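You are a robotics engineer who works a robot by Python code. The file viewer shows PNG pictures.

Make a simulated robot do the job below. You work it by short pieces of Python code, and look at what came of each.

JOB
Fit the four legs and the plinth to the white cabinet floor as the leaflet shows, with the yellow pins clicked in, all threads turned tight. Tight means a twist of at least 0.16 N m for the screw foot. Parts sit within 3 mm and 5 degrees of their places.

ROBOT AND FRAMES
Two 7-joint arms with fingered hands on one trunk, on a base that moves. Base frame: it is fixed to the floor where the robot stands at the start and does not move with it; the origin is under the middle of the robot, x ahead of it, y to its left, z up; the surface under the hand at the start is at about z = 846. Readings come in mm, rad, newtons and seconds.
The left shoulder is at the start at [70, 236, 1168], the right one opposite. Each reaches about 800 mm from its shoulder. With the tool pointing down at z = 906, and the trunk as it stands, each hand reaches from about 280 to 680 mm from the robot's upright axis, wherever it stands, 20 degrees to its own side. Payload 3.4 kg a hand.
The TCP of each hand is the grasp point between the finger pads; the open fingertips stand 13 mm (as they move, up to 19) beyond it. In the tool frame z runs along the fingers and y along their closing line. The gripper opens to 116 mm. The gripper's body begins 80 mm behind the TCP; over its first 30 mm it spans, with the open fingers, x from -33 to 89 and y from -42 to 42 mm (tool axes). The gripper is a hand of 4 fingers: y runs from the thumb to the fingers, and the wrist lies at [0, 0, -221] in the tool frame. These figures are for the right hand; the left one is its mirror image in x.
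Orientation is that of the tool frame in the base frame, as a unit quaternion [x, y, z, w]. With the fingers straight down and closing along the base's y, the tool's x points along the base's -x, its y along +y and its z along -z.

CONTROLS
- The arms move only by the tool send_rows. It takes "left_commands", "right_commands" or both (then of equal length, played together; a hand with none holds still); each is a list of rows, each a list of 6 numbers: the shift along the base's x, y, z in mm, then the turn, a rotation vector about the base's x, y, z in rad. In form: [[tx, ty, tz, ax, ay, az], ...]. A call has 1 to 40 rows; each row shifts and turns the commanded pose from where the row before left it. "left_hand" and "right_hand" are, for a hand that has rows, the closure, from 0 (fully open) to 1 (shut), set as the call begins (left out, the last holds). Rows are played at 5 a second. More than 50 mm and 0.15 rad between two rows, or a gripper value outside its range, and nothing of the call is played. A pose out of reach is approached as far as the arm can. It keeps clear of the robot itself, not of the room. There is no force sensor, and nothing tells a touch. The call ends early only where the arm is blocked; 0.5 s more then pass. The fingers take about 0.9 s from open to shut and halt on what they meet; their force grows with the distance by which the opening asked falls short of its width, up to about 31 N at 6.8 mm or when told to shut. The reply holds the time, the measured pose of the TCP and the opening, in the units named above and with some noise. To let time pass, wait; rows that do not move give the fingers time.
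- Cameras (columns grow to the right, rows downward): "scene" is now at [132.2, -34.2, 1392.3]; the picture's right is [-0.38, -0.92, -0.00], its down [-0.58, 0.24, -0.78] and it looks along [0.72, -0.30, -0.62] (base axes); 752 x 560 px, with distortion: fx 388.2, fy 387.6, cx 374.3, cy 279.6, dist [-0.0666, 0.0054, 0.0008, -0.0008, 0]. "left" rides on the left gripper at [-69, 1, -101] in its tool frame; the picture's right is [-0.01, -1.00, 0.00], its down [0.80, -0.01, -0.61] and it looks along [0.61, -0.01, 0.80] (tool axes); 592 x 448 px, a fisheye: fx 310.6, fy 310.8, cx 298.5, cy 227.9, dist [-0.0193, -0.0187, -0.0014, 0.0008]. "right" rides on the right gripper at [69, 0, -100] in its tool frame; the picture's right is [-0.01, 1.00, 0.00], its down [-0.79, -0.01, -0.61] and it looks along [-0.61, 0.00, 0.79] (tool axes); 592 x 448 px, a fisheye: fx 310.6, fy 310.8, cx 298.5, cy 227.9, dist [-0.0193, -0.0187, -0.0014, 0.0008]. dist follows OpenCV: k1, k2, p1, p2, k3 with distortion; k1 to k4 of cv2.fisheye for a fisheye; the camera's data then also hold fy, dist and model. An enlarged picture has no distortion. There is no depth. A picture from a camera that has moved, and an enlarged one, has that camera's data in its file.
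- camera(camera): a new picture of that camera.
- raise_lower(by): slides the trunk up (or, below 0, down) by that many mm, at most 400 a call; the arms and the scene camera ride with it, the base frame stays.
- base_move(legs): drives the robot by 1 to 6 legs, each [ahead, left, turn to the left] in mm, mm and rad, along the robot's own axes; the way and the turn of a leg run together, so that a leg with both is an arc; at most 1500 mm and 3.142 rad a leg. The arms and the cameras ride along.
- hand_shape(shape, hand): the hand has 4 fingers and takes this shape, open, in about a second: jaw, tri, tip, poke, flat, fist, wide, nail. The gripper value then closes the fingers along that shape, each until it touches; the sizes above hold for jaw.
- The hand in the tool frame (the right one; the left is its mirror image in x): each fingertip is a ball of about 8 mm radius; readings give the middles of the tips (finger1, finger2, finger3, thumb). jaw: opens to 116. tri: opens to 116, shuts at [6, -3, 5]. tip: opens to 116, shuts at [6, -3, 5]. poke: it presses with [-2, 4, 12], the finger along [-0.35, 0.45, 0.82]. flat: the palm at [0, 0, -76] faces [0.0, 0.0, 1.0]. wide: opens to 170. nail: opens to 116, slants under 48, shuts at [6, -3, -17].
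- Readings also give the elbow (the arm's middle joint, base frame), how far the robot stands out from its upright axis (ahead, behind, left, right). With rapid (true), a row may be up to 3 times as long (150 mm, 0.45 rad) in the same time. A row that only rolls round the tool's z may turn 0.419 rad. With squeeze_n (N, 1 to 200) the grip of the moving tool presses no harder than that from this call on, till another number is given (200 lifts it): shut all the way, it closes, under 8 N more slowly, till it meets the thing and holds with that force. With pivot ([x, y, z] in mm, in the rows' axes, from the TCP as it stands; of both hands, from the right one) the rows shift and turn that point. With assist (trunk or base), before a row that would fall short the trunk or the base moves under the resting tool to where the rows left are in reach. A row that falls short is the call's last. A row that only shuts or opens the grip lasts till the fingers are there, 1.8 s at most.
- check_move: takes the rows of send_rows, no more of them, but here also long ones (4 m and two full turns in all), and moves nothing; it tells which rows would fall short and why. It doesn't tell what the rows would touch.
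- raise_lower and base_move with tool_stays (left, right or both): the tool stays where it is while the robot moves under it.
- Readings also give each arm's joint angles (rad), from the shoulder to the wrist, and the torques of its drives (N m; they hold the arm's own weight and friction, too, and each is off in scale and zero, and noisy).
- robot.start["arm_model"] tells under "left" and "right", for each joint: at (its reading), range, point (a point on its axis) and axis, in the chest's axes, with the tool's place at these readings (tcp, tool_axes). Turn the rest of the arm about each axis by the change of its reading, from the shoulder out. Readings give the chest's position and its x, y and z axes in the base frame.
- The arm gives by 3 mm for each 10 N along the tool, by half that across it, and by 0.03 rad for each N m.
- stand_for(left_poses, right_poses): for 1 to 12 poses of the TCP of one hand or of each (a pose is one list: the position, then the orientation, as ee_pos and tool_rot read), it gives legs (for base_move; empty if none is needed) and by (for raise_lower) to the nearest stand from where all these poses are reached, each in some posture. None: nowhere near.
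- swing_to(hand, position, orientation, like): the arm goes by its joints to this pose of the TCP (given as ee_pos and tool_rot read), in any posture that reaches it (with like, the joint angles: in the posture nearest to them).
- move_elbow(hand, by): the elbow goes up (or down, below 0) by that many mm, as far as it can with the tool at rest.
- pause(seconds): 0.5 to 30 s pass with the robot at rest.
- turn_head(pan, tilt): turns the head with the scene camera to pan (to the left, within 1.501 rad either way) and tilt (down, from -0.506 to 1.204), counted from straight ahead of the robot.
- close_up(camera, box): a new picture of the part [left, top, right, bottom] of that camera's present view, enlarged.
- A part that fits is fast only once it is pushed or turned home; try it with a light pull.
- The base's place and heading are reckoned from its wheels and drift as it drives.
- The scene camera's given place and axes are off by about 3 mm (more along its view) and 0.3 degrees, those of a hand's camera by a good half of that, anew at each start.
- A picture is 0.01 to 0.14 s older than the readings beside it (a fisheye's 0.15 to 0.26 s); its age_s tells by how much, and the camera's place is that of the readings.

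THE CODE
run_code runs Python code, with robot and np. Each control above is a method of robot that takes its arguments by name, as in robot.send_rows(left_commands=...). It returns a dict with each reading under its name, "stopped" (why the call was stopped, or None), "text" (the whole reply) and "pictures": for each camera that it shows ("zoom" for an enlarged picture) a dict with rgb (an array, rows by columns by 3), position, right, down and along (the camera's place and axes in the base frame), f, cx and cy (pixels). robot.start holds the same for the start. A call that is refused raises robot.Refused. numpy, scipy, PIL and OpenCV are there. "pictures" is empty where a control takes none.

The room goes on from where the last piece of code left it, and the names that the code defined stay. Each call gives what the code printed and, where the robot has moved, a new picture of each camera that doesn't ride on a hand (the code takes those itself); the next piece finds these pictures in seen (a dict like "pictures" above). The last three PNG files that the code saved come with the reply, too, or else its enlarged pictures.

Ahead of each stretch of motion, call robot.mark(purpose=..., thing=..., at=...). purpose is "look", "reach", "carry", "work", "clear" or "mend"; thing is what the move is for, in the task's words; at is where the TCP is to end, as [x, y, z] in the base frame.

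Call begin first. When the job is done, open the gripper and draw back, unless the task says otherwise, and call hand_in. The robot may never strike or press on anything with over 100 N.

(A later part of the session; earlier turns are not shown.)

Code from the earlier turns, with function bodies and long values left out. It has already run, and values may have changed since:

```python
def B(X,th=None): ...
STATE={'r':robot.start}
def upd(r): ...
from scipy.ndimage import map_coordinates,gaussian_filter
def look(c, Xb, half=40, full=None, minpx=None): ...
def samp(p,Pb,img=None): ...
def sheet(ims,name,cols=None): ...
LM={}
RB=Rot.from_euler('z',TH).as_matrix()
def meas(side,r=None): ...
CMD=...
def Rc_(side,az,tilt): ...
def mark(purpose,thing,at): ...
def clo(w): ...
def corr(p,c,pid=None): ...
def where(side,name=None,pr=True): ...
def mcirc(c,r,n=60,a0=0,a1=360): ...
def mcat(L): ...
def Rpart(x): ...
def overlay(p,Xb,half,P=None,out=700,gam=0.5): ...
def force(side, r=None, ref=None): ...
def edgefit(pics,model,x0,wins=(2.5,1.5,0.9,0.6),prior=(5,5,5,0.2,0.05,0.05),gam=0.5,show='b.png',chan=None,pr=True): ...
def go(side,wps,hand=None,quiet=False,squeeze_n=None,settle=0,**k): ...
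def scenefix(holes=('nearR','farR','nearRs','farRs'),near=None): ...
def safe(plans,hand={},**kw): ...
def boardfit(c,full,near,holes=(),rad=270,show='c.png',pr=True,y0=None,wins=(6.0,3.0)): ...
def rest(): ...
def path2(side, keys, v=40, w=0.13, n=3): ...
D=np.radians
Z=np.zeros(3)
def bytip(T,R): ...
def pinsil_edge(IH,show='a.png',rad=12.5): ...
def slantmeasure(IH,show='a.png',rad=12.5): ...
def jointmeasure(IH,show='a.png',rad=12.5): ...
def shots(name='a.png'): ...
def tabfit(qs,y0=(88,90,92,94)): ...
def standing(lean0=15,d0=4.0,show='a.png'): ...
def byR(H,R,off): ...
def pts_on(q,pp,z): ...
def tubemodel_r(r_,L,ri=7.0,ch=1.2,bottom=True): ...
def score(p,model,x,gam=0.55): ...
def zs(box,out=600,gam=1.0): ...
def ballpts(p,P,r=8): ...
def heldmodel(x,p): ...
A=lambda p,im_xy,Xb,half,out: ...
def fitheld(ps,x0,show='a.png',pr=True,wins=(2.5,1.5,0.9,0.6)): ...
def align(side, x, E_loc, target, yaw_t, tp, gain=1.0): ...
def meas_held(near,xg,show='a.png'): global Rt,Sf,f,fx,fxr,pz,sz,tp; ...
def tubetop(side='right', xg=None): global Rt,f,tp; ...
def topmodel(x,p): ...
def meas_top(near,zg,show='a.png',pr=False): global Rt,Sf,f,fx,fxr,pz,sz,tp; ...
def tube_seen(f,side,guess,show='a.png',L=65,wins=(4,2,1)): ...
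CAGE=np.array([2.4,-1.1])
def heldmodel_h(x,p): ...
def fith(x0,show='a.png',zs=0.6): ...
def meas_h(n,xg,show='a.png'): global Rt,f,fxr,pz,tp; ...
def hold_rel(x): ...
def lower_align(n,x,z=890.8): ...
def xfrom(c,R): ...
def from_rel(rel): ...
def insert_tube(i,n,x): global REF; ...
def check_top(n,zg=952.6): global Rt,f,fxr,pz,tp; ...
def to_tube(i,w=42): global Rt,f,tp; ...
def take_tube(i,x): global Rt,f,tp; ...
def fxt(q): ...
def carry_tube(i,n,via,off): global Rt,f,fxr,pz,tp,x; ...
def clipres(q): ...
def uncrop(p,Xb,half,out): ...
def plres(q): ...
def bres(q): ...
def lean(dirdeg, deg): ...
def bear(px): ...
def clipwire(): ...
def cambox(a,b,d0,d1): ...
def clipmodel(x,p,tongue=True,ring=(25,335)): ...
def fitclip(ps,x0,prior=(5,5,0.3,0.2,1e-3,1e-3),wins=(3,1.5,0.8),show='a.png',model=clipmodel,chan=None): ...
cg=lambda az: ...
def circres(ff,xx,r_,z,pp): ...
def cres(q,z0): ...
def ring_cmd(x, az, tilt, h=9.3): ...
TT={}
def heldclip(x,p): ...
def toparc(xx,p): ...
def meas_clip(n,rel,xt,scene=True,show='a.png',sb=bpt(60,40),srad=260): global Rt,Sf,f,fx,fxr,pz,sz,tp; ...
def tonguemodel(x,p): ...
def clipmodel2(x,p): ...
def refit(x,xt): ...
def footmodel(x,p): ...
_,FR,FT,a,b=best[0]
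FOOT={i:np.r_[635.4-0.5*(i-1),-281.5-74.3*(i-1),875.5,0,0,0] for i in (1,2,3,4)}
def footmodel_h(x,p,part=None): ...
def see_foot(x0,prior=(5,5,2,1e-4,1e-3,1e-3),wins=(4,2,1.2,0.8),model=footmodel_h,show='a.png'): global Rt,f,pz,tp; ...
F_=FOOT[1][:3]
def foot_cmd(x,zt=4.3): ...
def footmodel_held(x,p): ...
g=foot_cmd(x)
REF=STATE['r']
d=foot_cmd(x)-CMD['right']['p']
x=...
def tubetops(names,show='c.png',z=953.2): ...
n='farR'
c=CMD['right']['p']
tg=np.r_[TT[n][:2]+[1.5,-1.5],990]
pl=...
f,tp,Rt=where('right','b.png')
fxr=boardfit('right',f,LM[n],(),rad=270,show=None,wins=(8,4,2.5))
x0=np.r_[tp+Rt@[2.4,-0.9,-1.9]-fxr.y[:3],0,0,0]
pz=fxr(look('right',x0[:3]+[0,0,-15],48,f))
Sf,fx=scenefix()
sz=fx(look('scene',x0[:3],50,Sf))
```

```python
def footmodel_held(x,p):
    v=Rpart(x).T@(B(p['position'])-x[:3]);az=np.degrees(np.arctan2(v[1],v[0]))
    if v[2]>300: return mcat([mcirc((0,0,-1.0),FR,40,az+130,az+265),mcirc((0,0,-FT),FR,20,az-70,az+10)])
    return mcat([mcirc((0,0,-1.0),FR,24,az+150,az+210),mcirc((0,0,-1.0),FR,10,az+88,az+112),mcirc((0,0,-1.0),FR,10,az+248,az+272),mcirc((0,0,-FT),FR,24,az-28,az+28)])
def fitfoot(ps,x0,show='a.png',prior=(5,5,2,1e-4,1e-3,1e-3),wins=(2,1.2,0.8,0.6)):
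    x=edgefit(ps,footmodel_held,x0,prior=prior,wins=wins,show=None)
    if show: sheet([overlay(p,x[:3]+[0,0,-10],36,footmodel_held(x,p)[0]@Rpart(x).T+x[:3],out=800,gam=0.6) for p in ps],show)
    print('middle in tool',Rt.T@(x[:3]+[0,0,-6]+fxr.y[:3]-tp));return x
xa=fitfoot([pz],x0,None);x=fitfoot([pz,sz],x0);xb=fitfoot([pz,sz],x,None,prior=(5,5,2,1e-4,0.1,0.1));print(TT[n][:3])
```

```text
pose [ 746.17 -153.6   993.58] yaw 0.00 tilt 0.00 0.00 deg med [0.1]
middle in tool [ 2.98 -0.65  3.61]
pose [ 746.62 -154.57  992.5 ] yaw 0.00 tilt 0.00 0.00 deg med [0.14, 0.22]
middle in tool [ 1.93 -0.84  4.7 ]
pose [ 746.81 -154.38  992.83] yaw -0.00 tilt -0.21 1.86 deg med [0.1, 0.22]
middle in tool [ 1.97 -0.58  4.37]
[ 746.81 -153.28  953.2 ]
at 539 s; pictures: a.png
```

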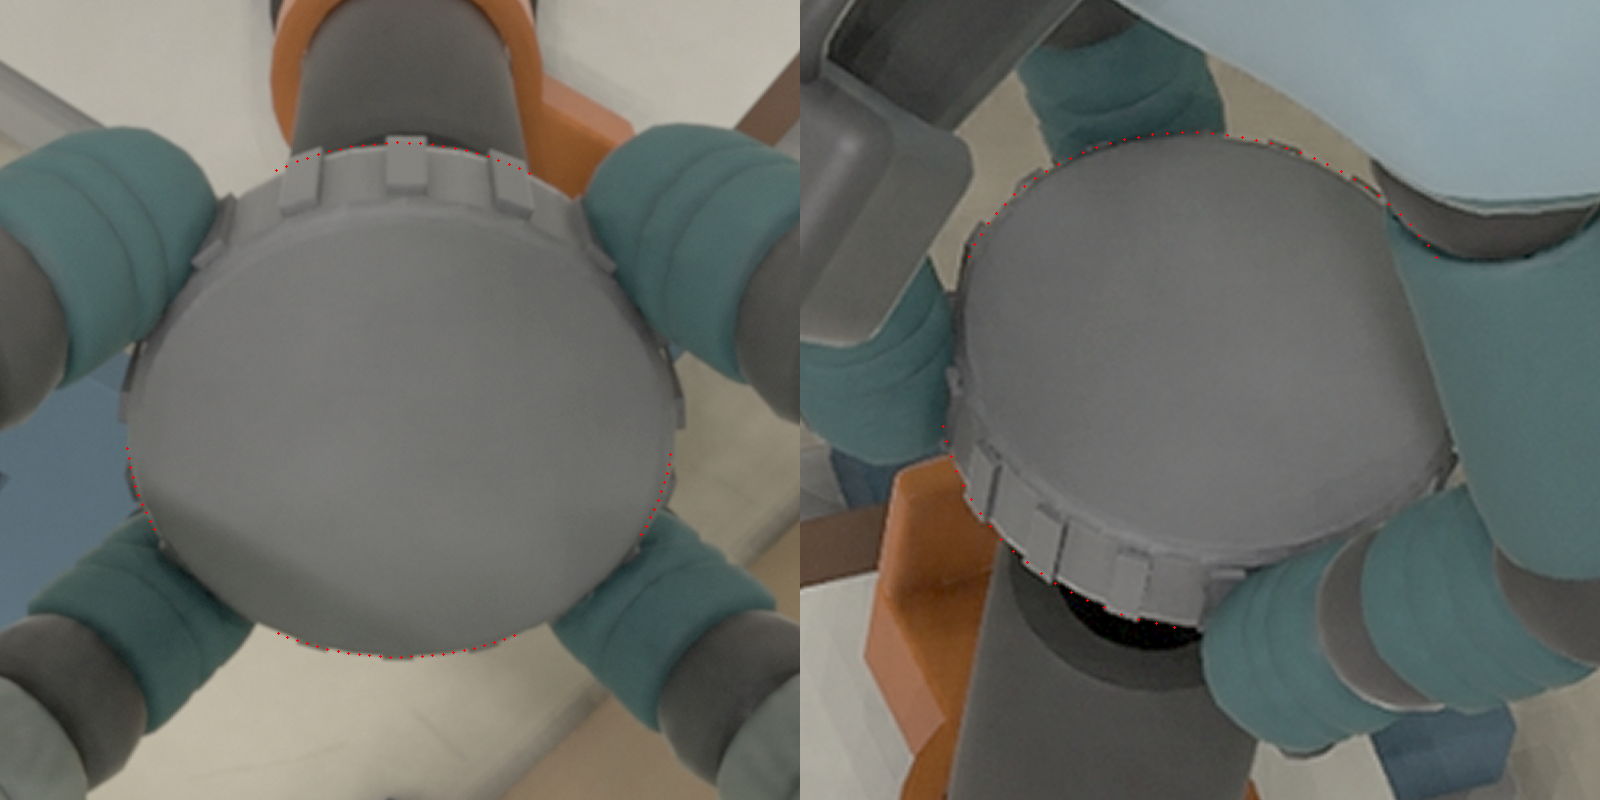

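```python
REF=STATE['r'];mark('work','screw foot 1',[*TT[n][:2],965])
def track(n,pr=True):
    # foot's centre in the board's frame, from the hand picture and its known place in the hand
    global f,tp,Rt,fxr,pz
    f,tp,Rt=where('right',pr=False);fxr=boardfit('right',f,LM[n],(),rad=270,show=None,wins=(8,4,2.5),pr=False)
    X=tp+Rt@FIH-fxr.y[:3];r=STATE['r']
    if pr: print('top',X,'off',X[:2]-TT[n][:2],'F',force('right',None,REF),'tq7',r['right_joint torques'][6],'q7',r['right_joint angles'][6],'zerr',round(tp[2]-CMD['right']['p'][2],1))
    return X
FIH=np.array([2.1,-0.8,4.5-6])
c=CMD['right']['p']+[0.2,0.8,0]
go('right',[c+[0,0,-2],c+[0,0,-7]],v=3.5,ease=False,blend=0.5,quiet=True,settle=1);X=track(n)
for k in range(5):
    d=np.clip(TT[n][:2]-X[:2],-0.6,0.6)*(k==0)
    go('right',[CMD['right']['p']+[d[0],d[1],-2.5]],n=1,ease=False,quiet=True,settle=1);X=track(n)
    if force('right',None,REF)[2]>3.5: break
pz=fxr(look('right',X+[0,0,-15],48,f));Sf,fx=scenefix();sz=fx(look('scene',X,50,Sf));x=fitfoot([pz,sz],np.r_[X,0,0,0],prior=(5,5,2,1e-4,0.05,0.05))
```

```text
top [ 747.49 -153.32  985.89] off [ 0.68 -0.04] F [-0.27 -0.15  0.8 ] tq7 -0.02 q7 -2.763 zerr 1.3
top [ 747.61 -154.17  982.9 ] off [ 0.8  -0.88] F [-0.3  -0.2   1.05] tq7 0.03 q7 -2.759 zerr 0.7
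top [ 746.61 -154.2   979.97] off [-0.2  -0.92] F [-0.24 -0.19  1.45] tq7 0.04 q7 -2.761 zerr 0.2
top [ 746.12 -153.7   979.39] off [-0.69 -0.42] F [ 0.12 -0.2   4.6 ] tq7 0.04 q7 -2.761 zerr 2.3
scene board seen off by [ 0.19 -0.59 -0.4 ] mrad [-1.32 -0.58  2.56] n(u,v) 204 212 of 416 med mm 0.01 
pose [ 746.45 -153.8   979.64] yaw -0.00 tilt -0.24 1.32 deg med [0.09, 0.22]
middle in tool [ 1.84 -0.6   4.25]
at 542 s; pictures: scene, a.png
```

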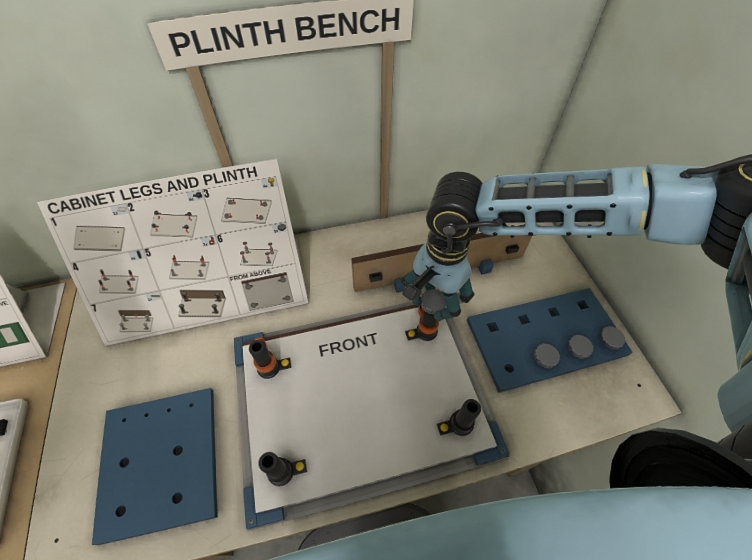

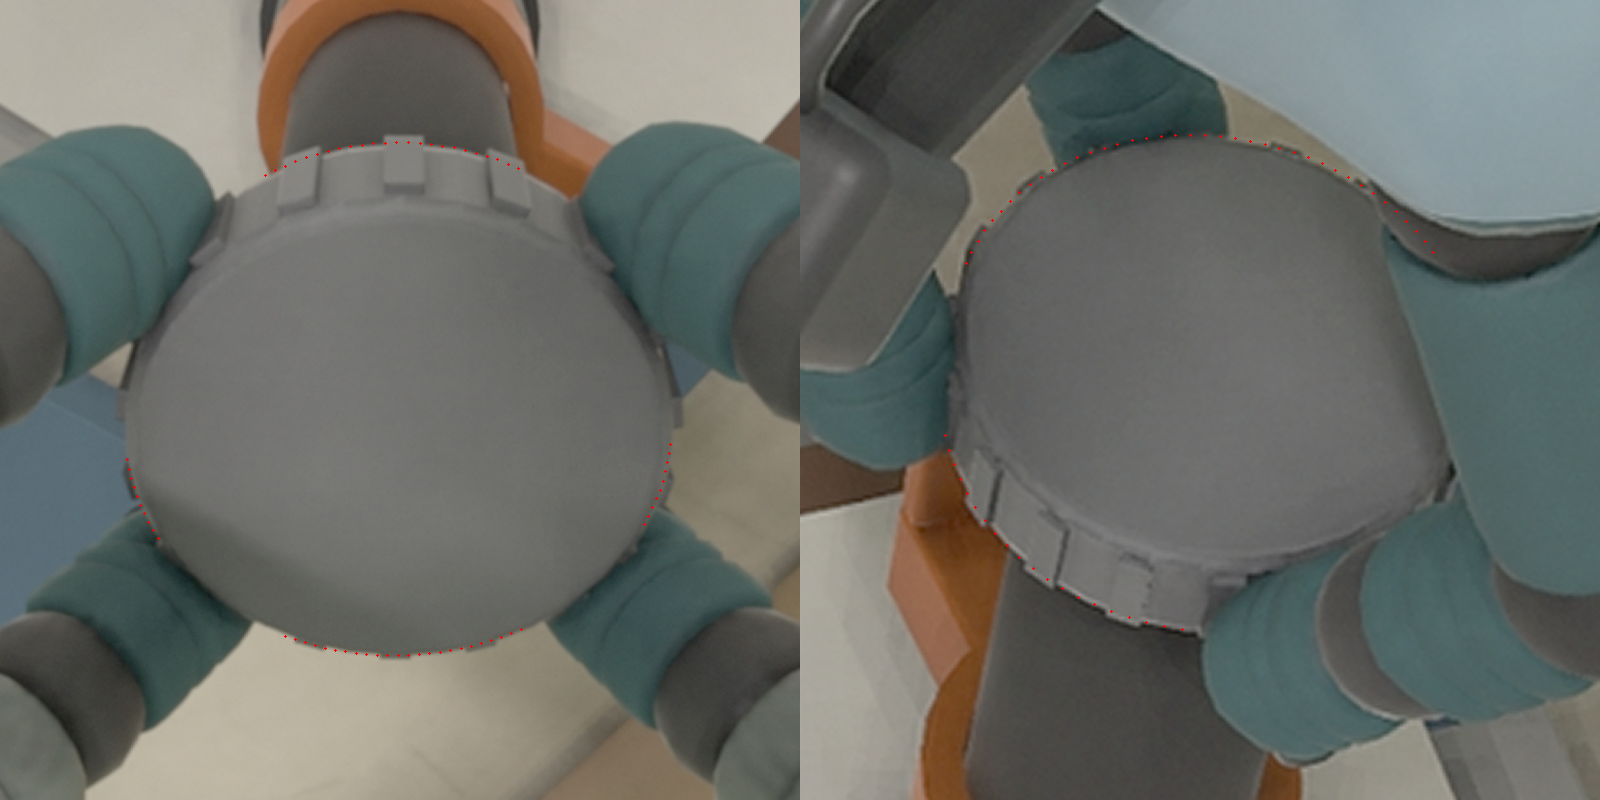

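```python
c=np.array([635.4,-281.5,857.]);a1=fx(look('scene',c,25,Sf));a2=fxr(look('right',c,25,f))
xh=edgefit([a1,a2],lambda x,p:mcirc((0,0,0),8.6,40),[*c,0,0,0],prior=(3,3,3,1e-4,1e-4,1e-4),wins=(3,1.5,0.8),show=None)
P=np.r_[mcirc(xh[:3],8.6,40)[0],mcirc(np.r_[xh[:2],844.3],8.6,40)[0]]
sheet([overlay(p,c,18,P,out=700,gam=0.35) for p in (a1,a2)],'a.png')
```

```text
pose [ 635.55 -281.89  854.68] yaw -0.00 tilt -0.00 0.00 deg med [0.13, 0.12]
at 542 s; pictures: a.png
```

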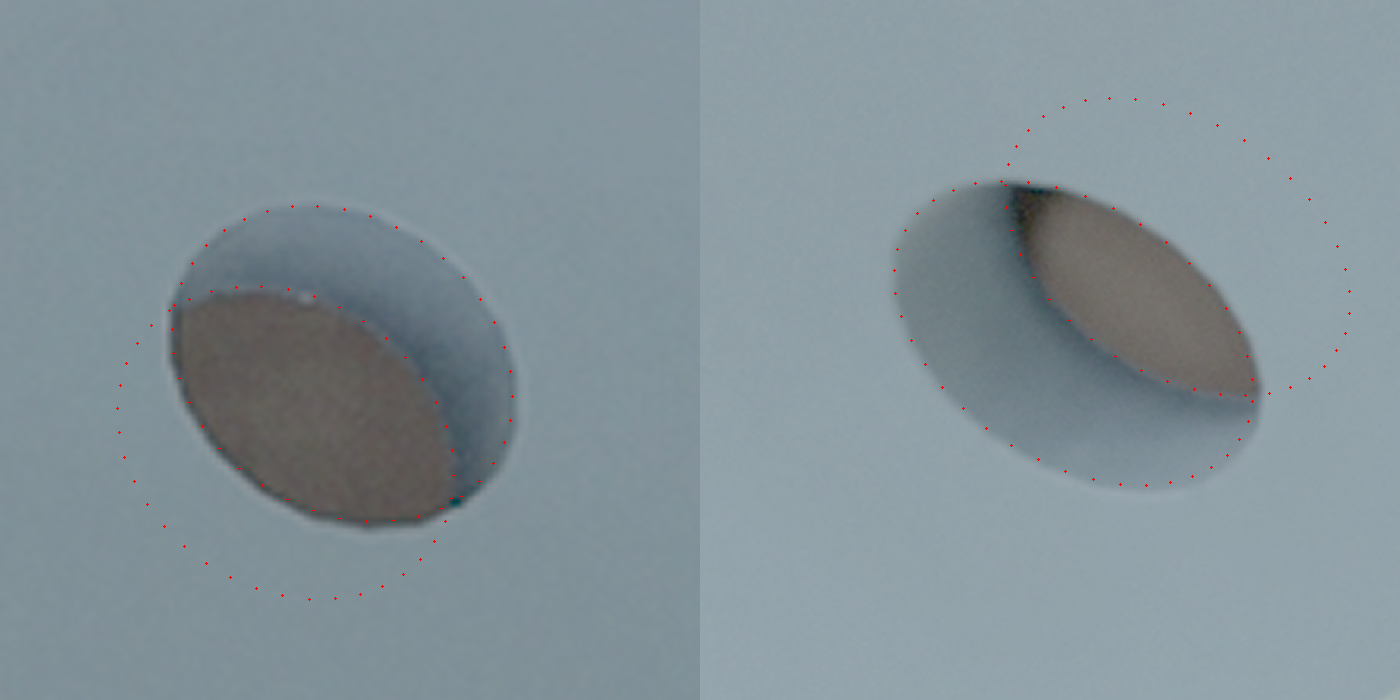

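```python
def roll(side,daz,dz=0.,w=0.3,dxy=(0,0)):
    c=CMD[side];n=max(2,int(np.ceil(abs(daz)/w))+1);s=np.ones(n);s[0]=s[-1]=0.5;s/=s.sum()
    ax=RB@(-Rc_(side,c['az'],c['tilt'])[:,2]);d=np.array([dxy[0],dxy[1],dz])
    return [[float(v) for v in np.r_[RB@d*k,ax*daz*k]] for k in s],dict(p=c['p']+d,az=c['az']+daz,tilt=c['tilt'])
try:
    r=safe({'right':roll('right',D(-160),-1.5,dxy=(0.3,0.3))})
except robot.Refused as e:
    print('refused',e)
X=track(n);print(STATE['r']['right_fingertips'])
pz=fxr(look('right',X+[0,0,-15],48,f));Sf,fx=scenefix();sz=fx(look('scene',X,50,Sf));x=fitfoot([pz],np.r_[X,0,0,0])
sheet([overlay(p,X+[0,0,-35],55,None,out=800,gam=0.6) for p in (pz,sz)],'b.png')
```

```text
right t 544.6 cmd [ 748.21 -153.64  974.  ] az325.0 err [-2.38  0.84  1.9 ] rot(mrad) [1.96 4.02 3.06] w 29.8 
   q [ 1.34  0.89 -1.72  1.82 -1.8   1.28  0.01] tq [ 7.85  1.03  3.92  0.14 -0.18 -0.05  0.05] elbow [ 560.35 -378.35 1293.3 ]
top [ 746.39 -152.6   977.99] off [-0.41  0.68] F [-0.45 -0.    6.82] tq7 0.05 q7 0.007 zerr 2.0
[[18.9, 22.1, 4.0], [-19.4, 20.6, 4.2], [-19.2, -21.0, 3.9], [19.6, -21.6, 4.3]]
scene board seen off by [ 0.12 -0.61 -0.44] mrad [-1.2  -0.32  2.33] n(u,v) 198 210 of 408 med mm 0.01 
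pose [ 747.31 -153.12  979.72] yaw -0.00 tilt 0.00 0.00 deg med [0.09]
middle in tool [ 3.17 -0.89  2.76]
at 545 s; pictures: scene, a.png, b.png
```

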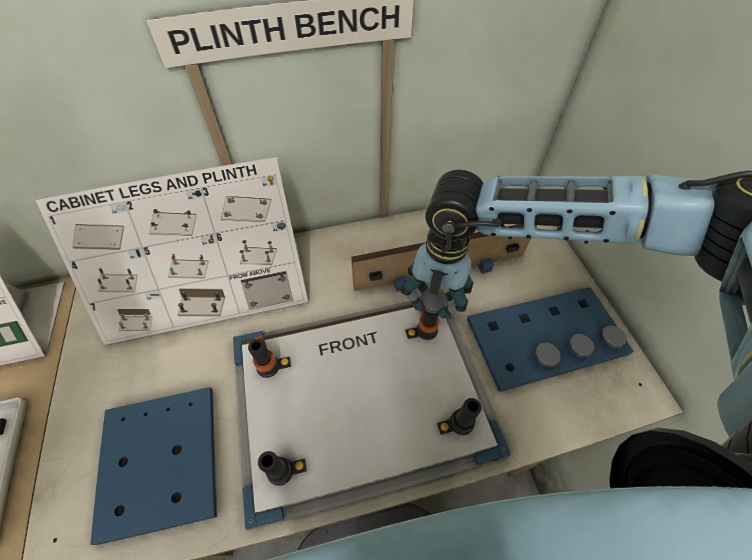

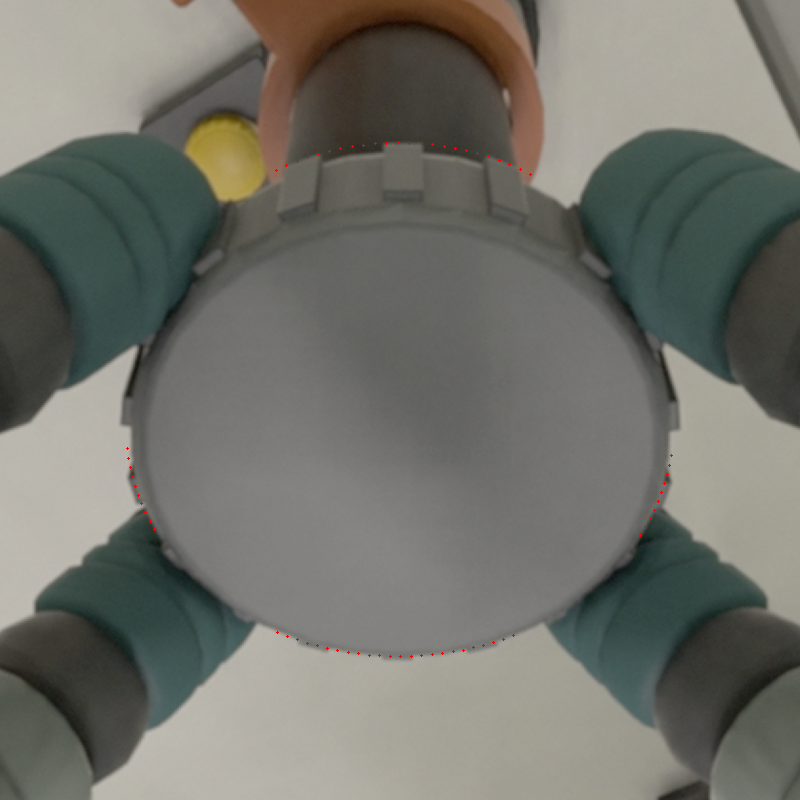

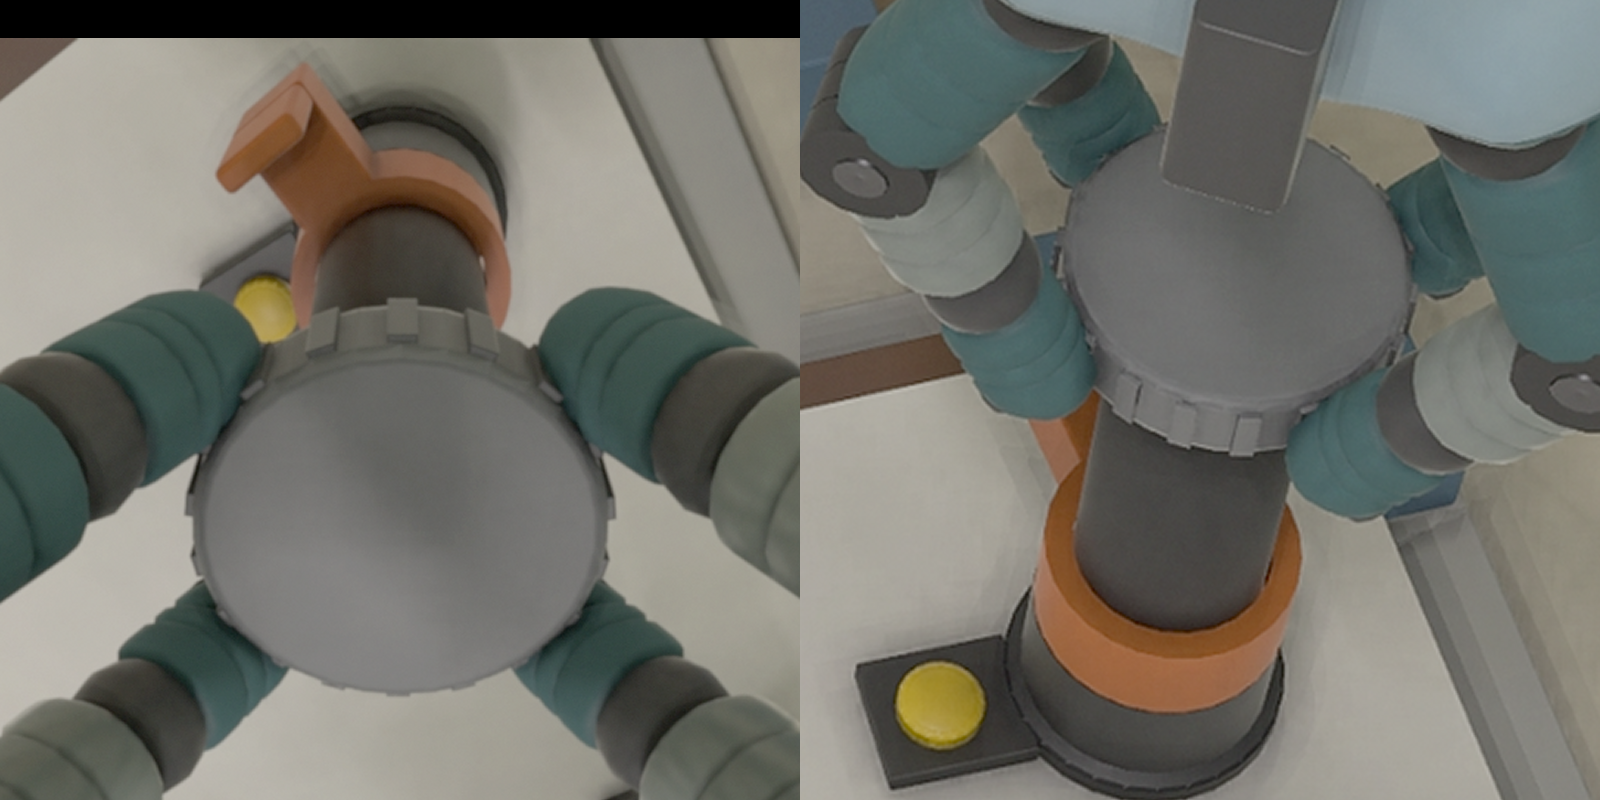

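```python
r=safe({'right':roll('right',D(-165),-1.0,w=0.35)});X=track(n);print(STATE['r']['right_fingertips'],[l for l in r['text'].split('\n') if 'allow' in l])
pz=fxr(look('right',X+[0,0,-15],48,f));Sf,fx=scenefix();sz=fx(look('scene',X,50,Sf));x=fitfoot([pz,sz],np.r_[X,0,0,0])
```

```text
right t 547.1 cmd [ 748.21 -153.64  973.  ] az160.0 err [-1.81  1.25  0.6 ] rot(mrad) [-3.4  -4.52  4.56] w 30.1 
   q [ 1.16  0.89 -1.52  1.82 -1.9   1.38  2.86] tq [8.05 2.11 4.34 1.3  0.21 0.   0.08] elbow [ 548.56 -377.31 1265.3 ]
top [ 745.45 -152.58  977.38] off [-1.36  0.7 ] F [ 1.37 -0.52  3.82] tq7 0.08 q7 2.864 zerr 2.8
[[18.9, 22.1, 4.0], [-19.4, 20.6, 4.2], [-19.2, -21.0, 3.9], [19.6, -21.6, 4.3]] ["right joints allow a turn about the tool's z of: [0.175, -5.934]"]
scene board seen off by [ 0.12 -0.61 -0.51] mrad [-1.31 -0.31  2.52] n(u,v) 205 215 of 420 med mm 0.01 
pose [ 744.77 -152.16  979.29] yaw -0.00 tilt 0.00 -0.00 deg med [0.15, 0.21]
middle in tool [ 2.9  -0.62  2.59]
at 547 s; pictures: scene, a.png
```

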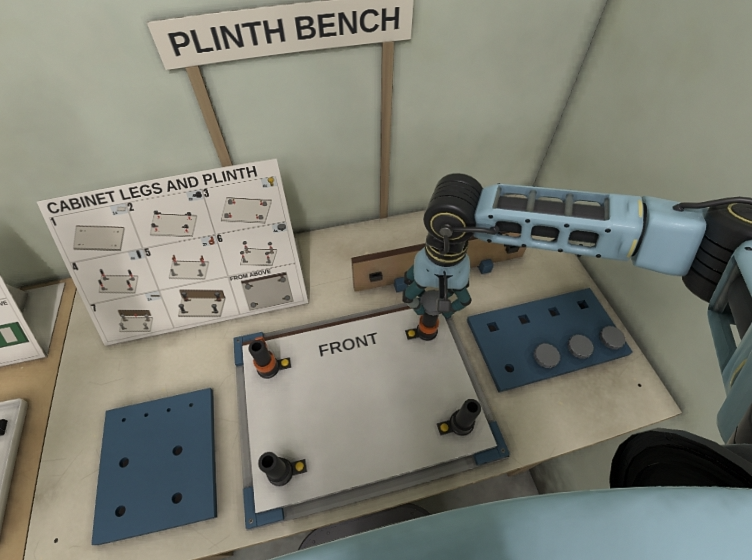

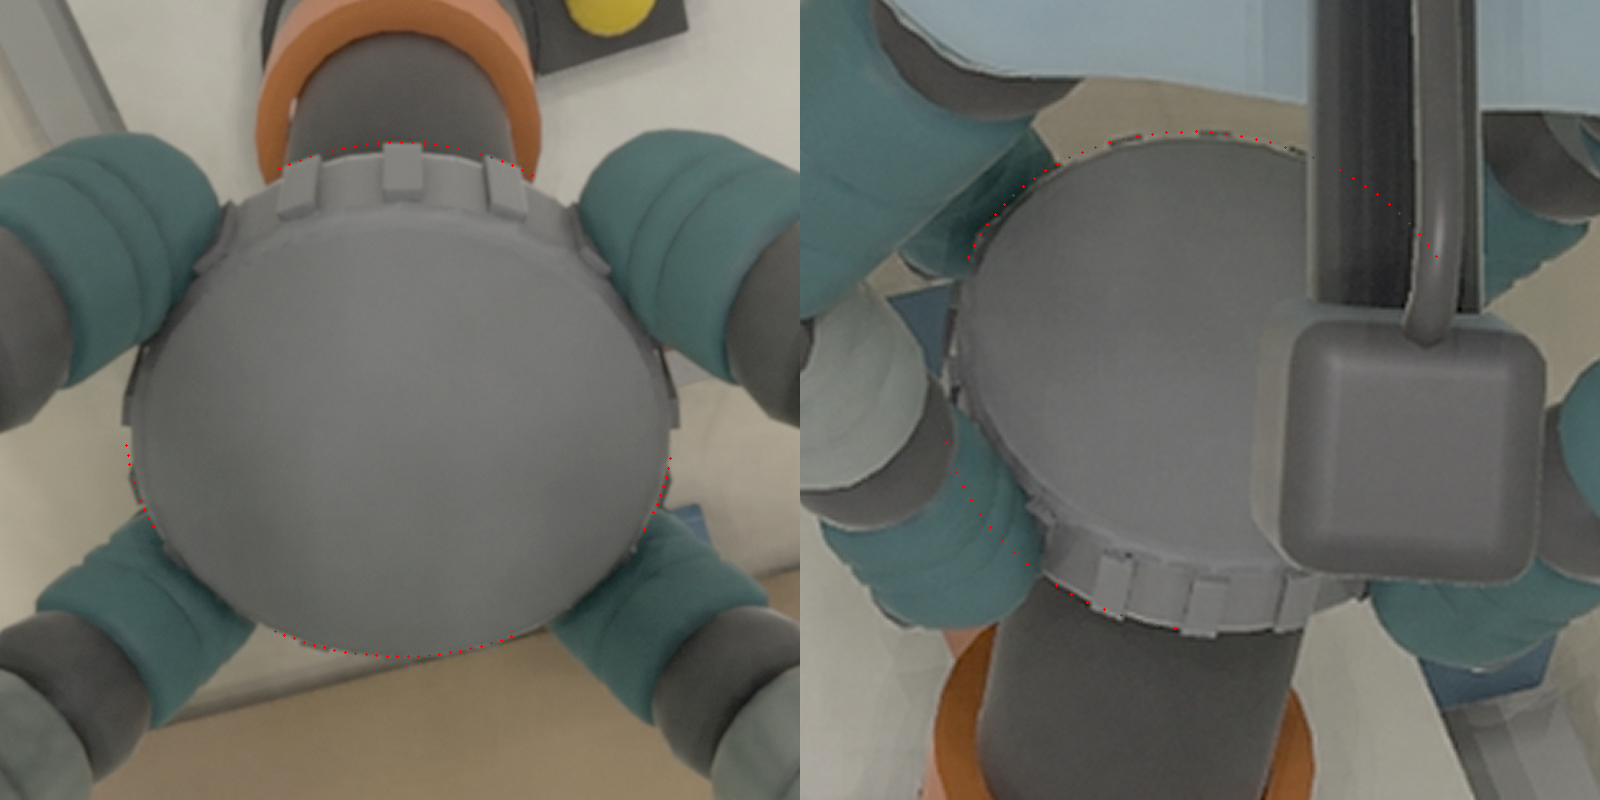

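```python
def footmodel_free(x,p):
    v=Rpart(x).T@(B(p['position'])-x[:3]);az=np.degrees(np.arctan2(v[1],v[0]))
    return mcat([mcirc((0,0,-1.2),FR+0.15,50,az+95,az+265),mcirc((0,0,-FT),FR+0.3,40,az-65,az+65)])
def free_foot(n,zg,show='a.png',scene=True):
    global f,tp,Rt,fxr,pz,Sf,fx,sz
    f,tp,Rt=where('right',pr=False);fxr=boardfit('right',f,LM[n],(),rad=270,show=None,wins=(8,4,2.5),pr=False);x0=np.r_[TT[n][:2],zg,0,0,0]
    pz=fxr(look('right',x0[:3]+[0,0,-10],42,f));ps=[pz]
    x=edgefit(ps,footmodel_free,x0,prior=(3,3,5,1e-4,1e-3,1e-3),wins=(3,1.5,1.0),show=None)
    if show: sheet([overlay(p,x[:3]+[0,0,-15],42,footmodel_free(x,p)[0]+x[:3],out=700,gam=0.6) for p in ps],show)
    print('middle in tool',Rt.T@(x[:3]+[0,0,-6]+fxr.y[:3]-tp));return x
def back(daz,dz=0.,w=50):
    rows,end=roll('right',daz,dz,w=0.41);return safe({'right':([[0.]*6]*2+rows+[[0.]*6],end)},{'right':clo(w)},quiet=True)
r=back(D(325),0.5);REF=STATE['r'];print(r['right_joint angles'],r['right_joint torques']);x=free_foot(n,978)
```

```text
[1.459, 0.869, -1.881, 1.82, -1.752, 1.21, -2.758] [10.2, 0.32, 5.67, 0.02, -0.08, -0.03, 0.06]
pose [ 747.51 -154.19  976.07] yaw -0.00 tilt 0.00 0.00 deg med [0.13]
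middle in tool [0.97 0.18 2.4 ]
at 552 s; pictures: scene, a.png
```

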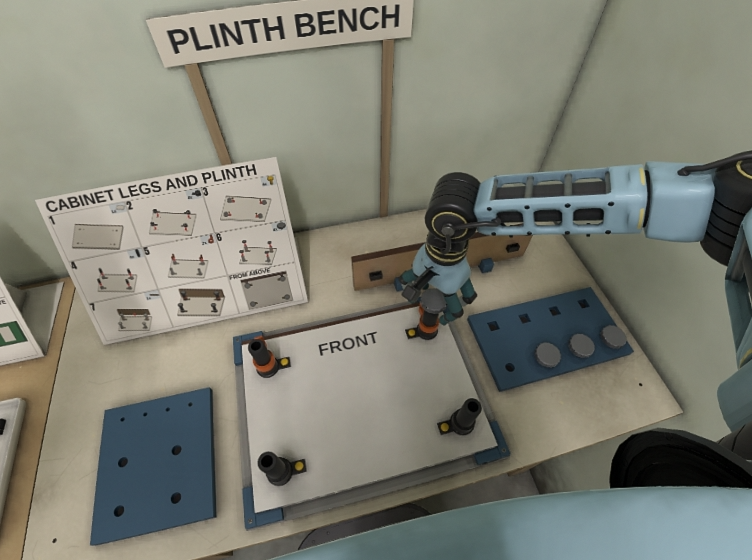

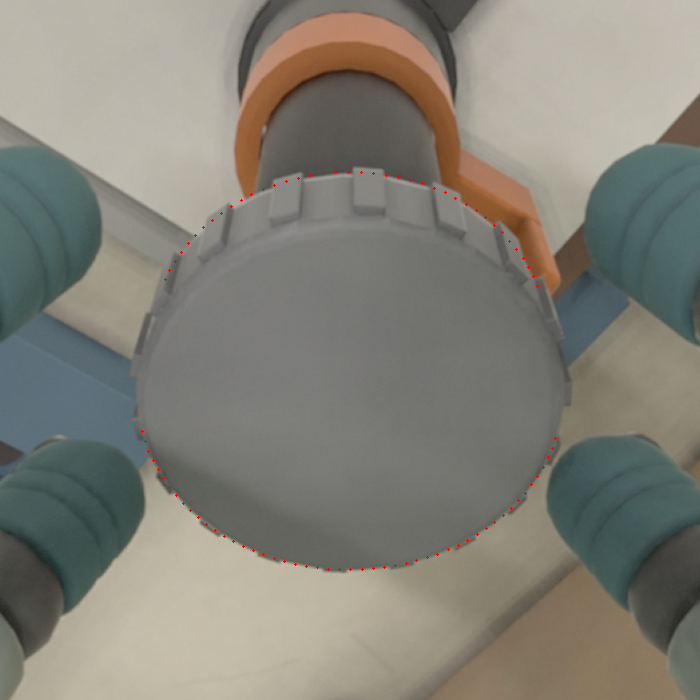

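```python
def axis_z(x,n):
    # height at which the seen centre's ray passes the tube's axis
    o=B(pz['position']);d=x[:3]-o;t=((np.array(LM[n][:2])+TT[n][:2])/2-o[:2])@d[:2]/(d[:2]@d[:2]);return o[2]+t*d[2]
def fwd(daz,dz,up=0.,dxy=(0,0),sq=7,w=0.38):
    c=CMD['right'];keep=dict(c);pre=[[float(v) for v in np.r_[RB@np.array([dxy[0],dxy[1],up]),0,0,0]]]+[[0.]*6]*2
    CMD['right']=dict(c,p=c['p']+[dxy[0],dxy[1],up]);rows,end=roll('right',daz,dz,w=w);CMD['right']=keep
    r=safe({'right':(pre+rows,end)},{'right':1.0},squeeze_n=sq,quiet=True)
    print('  stroke end: tq7',r['right_joint torques'][6],'q7',r['right_joint angles'][6],'w',r['right_grip_width'],'F',force('right',None,REF),'zerr',round(meas('right')[0][2]-end['p'][2],1),'t',r.get('clock'));return r
za=axis_z(x,n);print(za)
for k in range(2):
    up=(za-1.7)-(tp[2]-fxr.y[2])
    fwd(D(-328),-3.0,up=up)
    r=back(D(328),0.5);REF=STATE['r'];x=free_foot(n,za-3);za=axis_z(x,n);print('top on axis',za,'free tq7',r['right_joint torques'][6])
```

```text
978.2349439644736
  stroke end: tq7 0.07 q7 2.932 w 31.2 F [ 1.34  0.04 -0.31] zerr -0.6 t 556.5
pose [ 746.85 -154.28  973.87] yaw -0.00 tilt 0.00 0.00 deg med [0.11]
middle in tool [ 0.4  -0.86  5.99]
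top on axis 975.6500274243183 free tq7 -0.02
  stroke end: tq7 0.01 q7 2.927 w 28.5 F [ 0.66 -0.26 -0.56] zerr -1.9 t 566.3
pose [ 746.53 -154.21  971.68] yaw 0.00 tilt 0.00 0.00 deg med [0.11]
middle in tool [ 0.11 -1.5   5.79]
top on axis 973.1158324050907 free tq7 -0.03
at 571 s; pictures: scene, a.png
```

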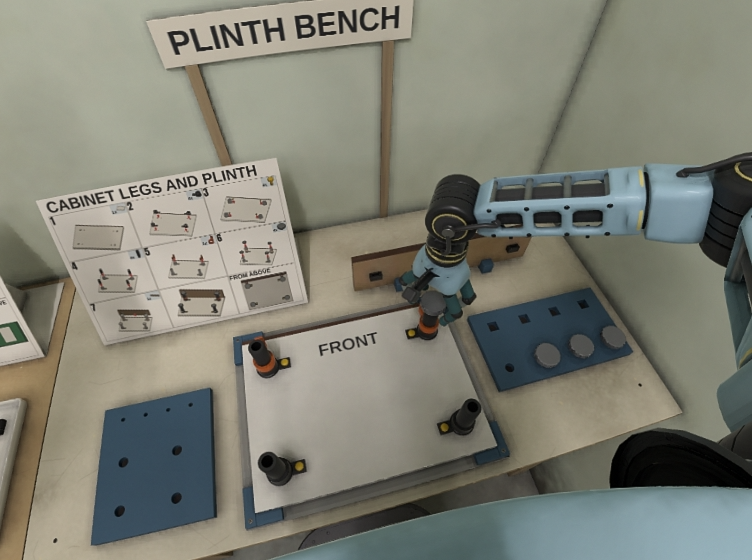

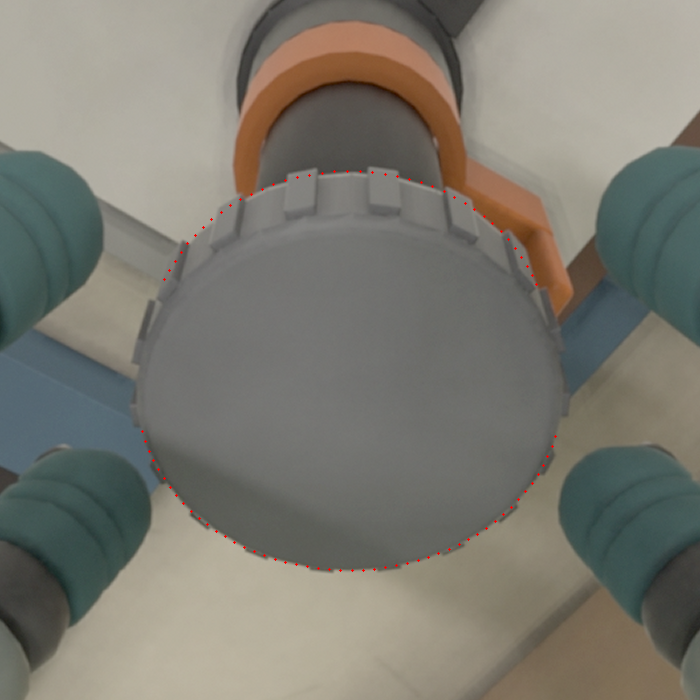

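```python
for k in range(2):
    up=(x[2]+za)/2-1.5-(tp[2]-fxr.y[2])
    fwd(D(-328),-3.0,up=up,dxy=(0.2,0.0))
    r=back(D(328),0.5);REF=STATE['r'];x=free_foot(n,za-3);za=axis_z(x,n);print('top on axis',za,'free tq7',r['right_joint torques'][6])
```

```text
stroke end: tq7 0.01 q7 2.915 w 29.1 F [-0.4   0.13  0.56] zerr -2.2 t 576.2
pose [ 747.2  -154.15  968.34] yaw -0.00 tilt 0.00 0.00 deg med [0.14]
middle in tool [ 0.06 -0.7   4.78]
top on axis 970.2234924678421 free tq7 -0.02
  stroke end: tq7 0.34 q7 2.92 w 25.4 F [-1.54  1.65 -1.31] zerr -1.9 t 586.8
pose [ 747.63 -155.27  966.3 ] yaw -0.00 tilt 0.00 0.00 deg med [0.12]
middle in tool [ 0.73 -0.96  2.65]
top on axis 969.8272576004293 free tq7 -0.02
at 592 s; pictures: scene, a.png
```

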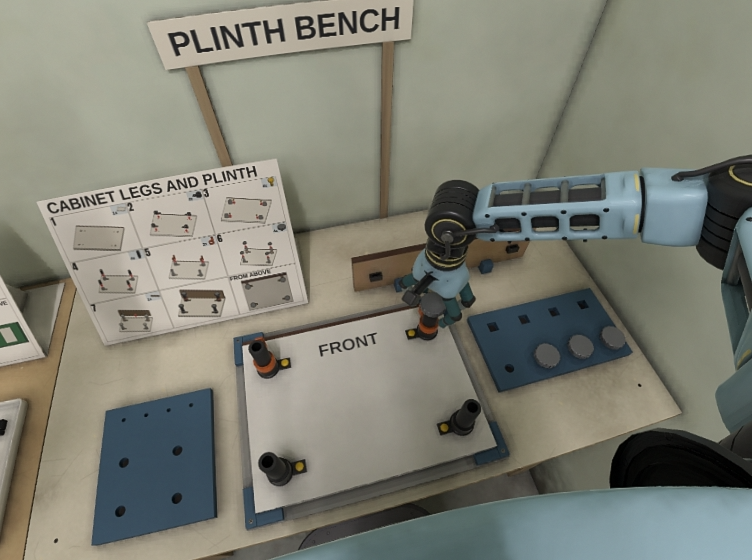

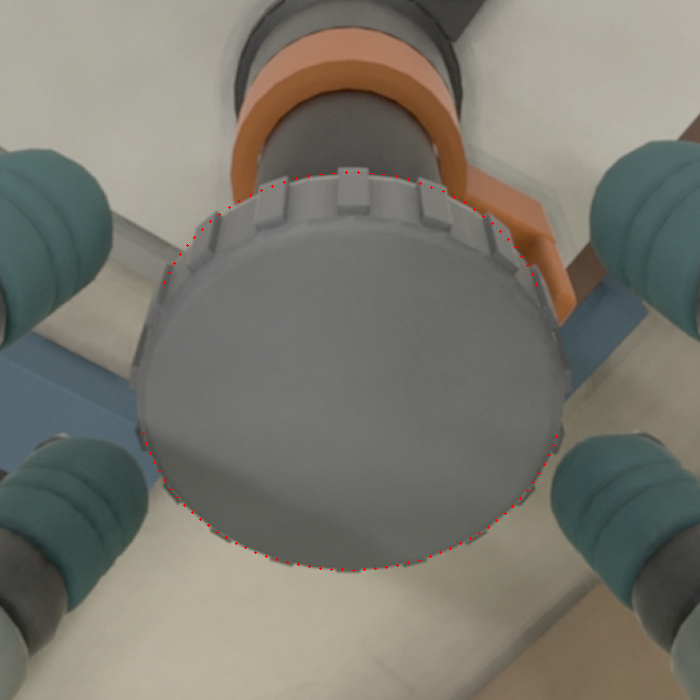

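```python
def ribphase(x,p):
    # angle of the ribs (mod 18 deg) from the rim facing the camera
    v=B(p['position'])-x[:3];az=np.arctan2(v[1],v[0]);t=az+np.radians(np.arange(-27,27,0.2))
    g=gaussian_filter(p['rgb'].astype(float).mean(2),1.0);out=0
    for z in(-5,-6.5,-8,-9.5):
        P=x[:3]+np.stack([23.6*np.cos(t),23.6*np.sin(t),0*t+z],1);out=out+samp(p,P,g)
    e=np.abs(np.gradient(out));e-=e.mean();tt=np.degrees(t);ph=np.arange(0,18,0.1)
    sc=[sum(np.interp(a+18*k+s*4.0,tt,e,left=0,right=0) for k in range(-30,30) for s in(1,-1)) for a in ph]
    return ph[int(np.argmax(sc))]
print('phase',ribphase(x,pz))
tq0=np.mean([STATE['r']['right_joint torques'][6]])
up=(x[2]+za)/2-1.5-(tp[2]-fxr.y[2])
r=go('right',[CMD['right']['p']+[0.3,-0.3,up-0.5]],n=1,ease=False,settle=4,hand=1.0,squeeze_n=9,quiet=True)
ims=[]
for k in range(4):
    r=safe({'right':roll('right',D(-6),-0.1,w=0.05)},quiet=True);r2=upd(robot.pause(seconds=0.5))
    X=track(n,pr=False);pz=fxr(look('right',X+[0,0,-10],42,f));xx=fitfoot([pz],np.r_[X,0,0,0],None)
    print(k,'tq7',r['right_joint torques'][6],r2['right_joint torques'][6],'phase',ribphase(xx,pz),'w',r2['right_grip_width']);ims.append(overlay(pz,xx[:3]+[0,0,-15],40,None,out=450,gam=0.6))
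    if min(r['right_joint torques'][6],r2['right_joint torques'][6])>0.33: break
sheet(ims,'a.png')
```

```text
phase 0.0
pose [ 746.11 -152.59  969.73] yaw -0.00 tilt 0.00 0.00 deg med [0.1]
middle in tool [ 1.44 -0.61  4.97]
0 tq7 0.07 0.1 phase 7.7 w 29.3
pose [ 746.97 -152.79  968.3 ] yaw 0.00 tilt 0.00 0.00 deg med [0.1]
middle in tool [ 1.25 -0.1   5.29]
1 tq7 0.37 0.36 phase 5.7 w 28.9
at 601 s; pictures: scene, a.png
```

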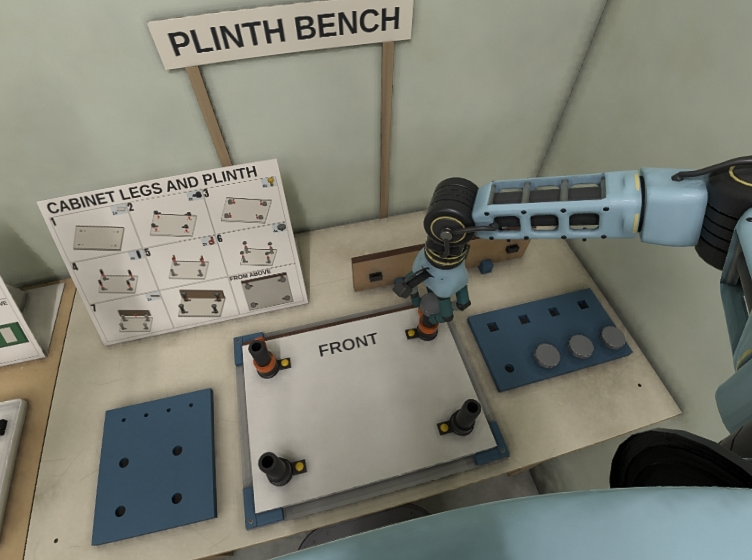

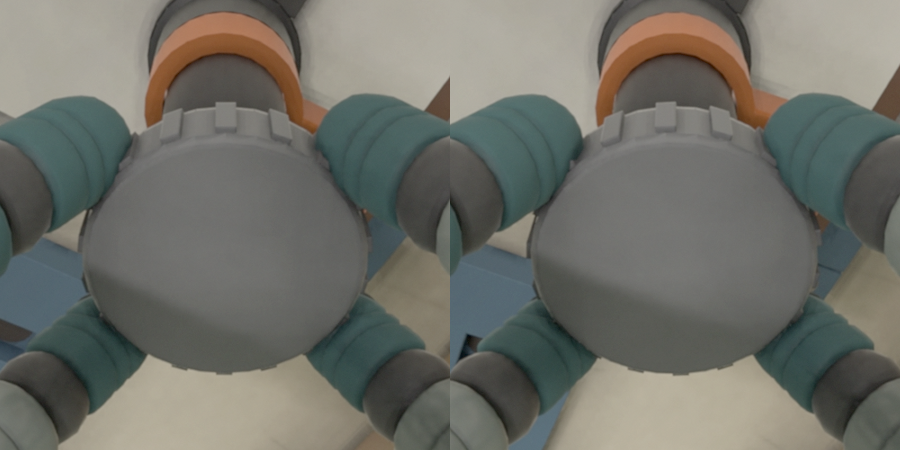

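```python
z1=track(n)
r=safe({'right':roll('right',D(5),-5.5,w=0.04)},{'right':1.0},squeeze_n=14,quiet=True);rest();X=track(n);print(STATE['r']['right_fingertips'])
pz=fxr(look('right',X+[0,0,-10],42,f));Sf,fx=scenefix();sz=fx(look('scene',X,50,Sf));x=fitfoot([pz,sz],np.r_[X[:2],968,0,0,0],prior=(5,5,4,1e-4,1e-3,1e-3),wins=(3,2,1.2,0.8))
```

```text
top [ 745.87 -152.19  968.86] off [-0.94  1.09] F [-0.15 -0.93  1.62] tq7 0.36 q7 -2.564 zerr -4.8
top [ 746.02 -151.53  969.25] off [-0.79  1.75] F [-0.5  -0.71  9.06] tq7 0.02 q7 -2.644 zerr 2.5
[[19.6, 21.0, 4.2], [-20.1, 20.0, 4.0], [-19.2, -20.5, 3.5], [18.8, -22.0, 3.1]]
scene board seen off by [ 0.13 -0.61 -0.39] mrad [-1.32 -0.41  2.41] n(u,v) 201 215 of 416 med mm 0.01 
pose [ 746.55 -152.25  969.13] yaw -0.00 tilt 0.00 0.00 deg med [0.14, 0.27]
middle in tool [ 1.23 -0.66  4.62]
at 603 s; pictures: scene, a.png
```

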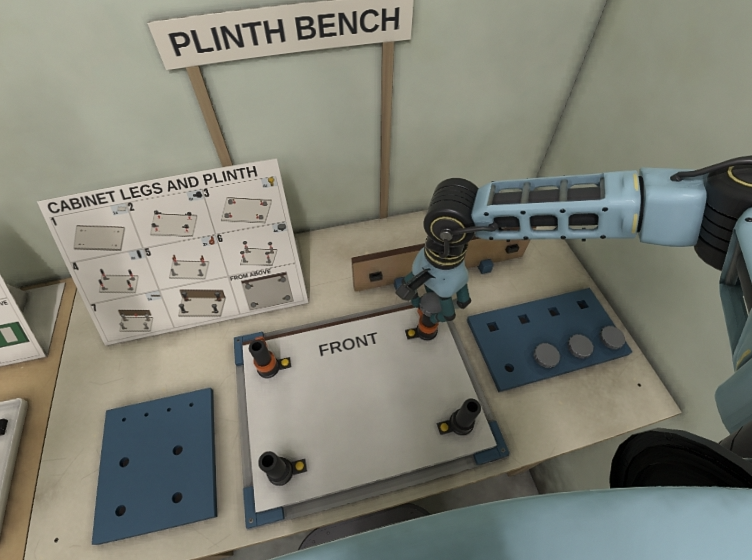

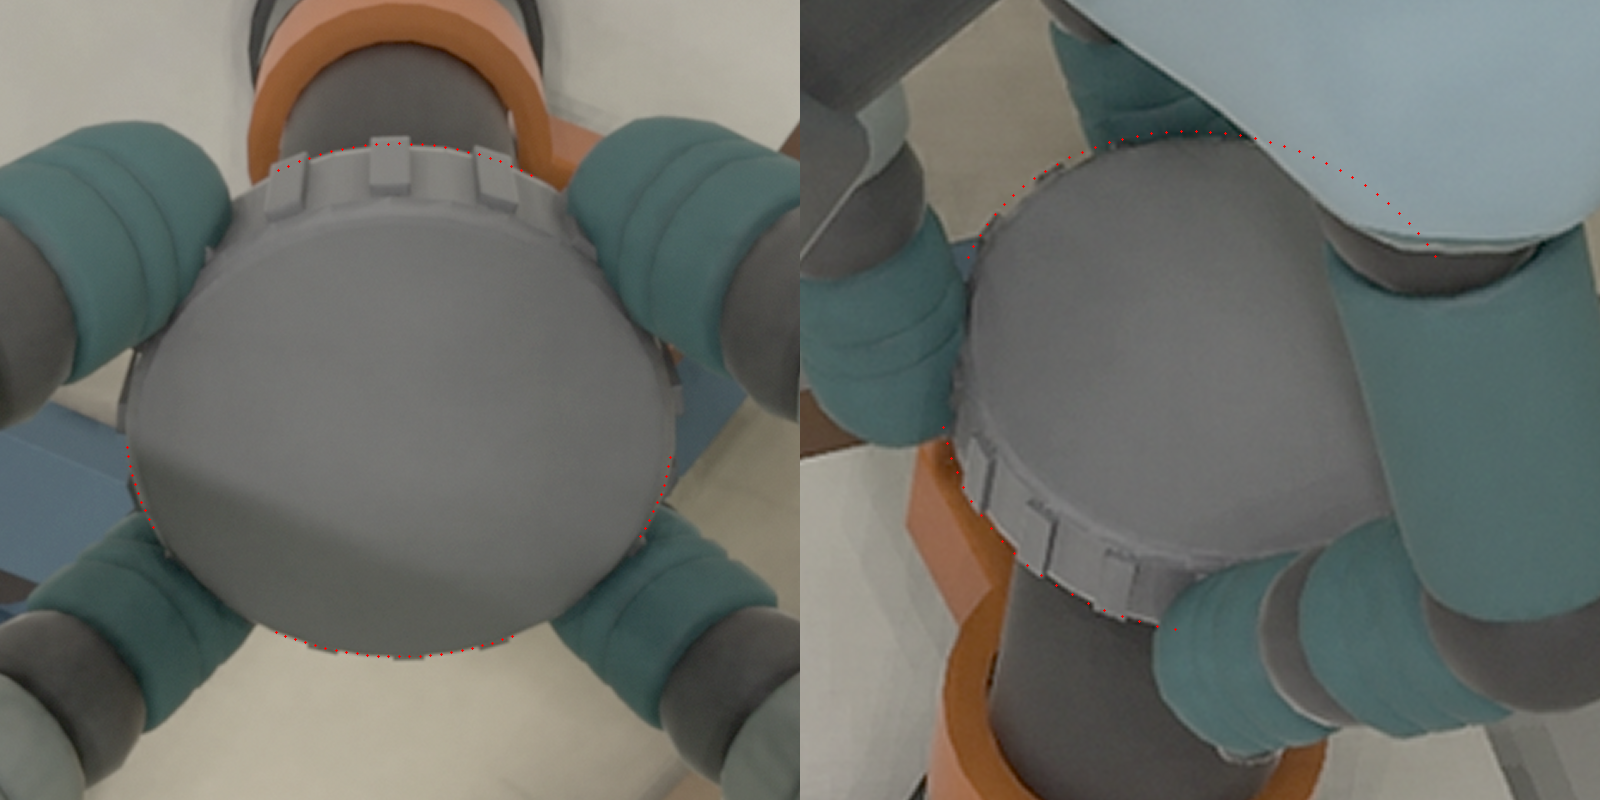

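```python
c=CMD['right']['p'].copy()
r=go('right',[c+[0,0,-8]],v=4,ease=False,settle=1,hand=1.0,squeeze_n=24,quiet=True);X=track(n);print(r['right_fingertips'])
r=go('right',[c+[0,0,5.5]],v=5,ease=False,settle=2,quiet=True);X=track(n)
pz=fxr(look('right',X+[0,0,-10],42,f));Sf,fx=scenefix();sz=fx(look('scene',X,50,Sf));x=fitfoot([pz,sz],np.r_[X,0,0,0],prior=(5,5,4,1e-4,1e-3,1e-3),wins=(3,2,1.2,0.8))
```

```text
top [ 746.84 -152.63  965.66] off [0.03 0.65] F [-2.03 -1.8  27.04] tq7 -0.01 q7 -2.651 zerr 6.8
[[19.3, 20.4, 4.4], [-19.0, 20.2, 4.6], [-19.3, -20.1, 3.6], [19.9, -20.3, 2.6]]
top [ 746.84 -152.94  969.02] off [0.03 0.34] F [-0.2   0.04 -0.57] tq7 0.06 q7 -2.644 zerr -3.2
scene board seen off by [ 0.18 -0.63 -0.4 ] mrad [-1.11 -0.1   2.48] n(u,v) 195 210 of 405 med mm 0.01 
pose [ 747.31 -153.59  968.93] yaw 0.00 tilt 0.00 0.00 deg med [0.12, 0.3]
middle in tool [ 1.32 -0.67  4.6 ]
at 606 s; pictures: scene, a.png
```

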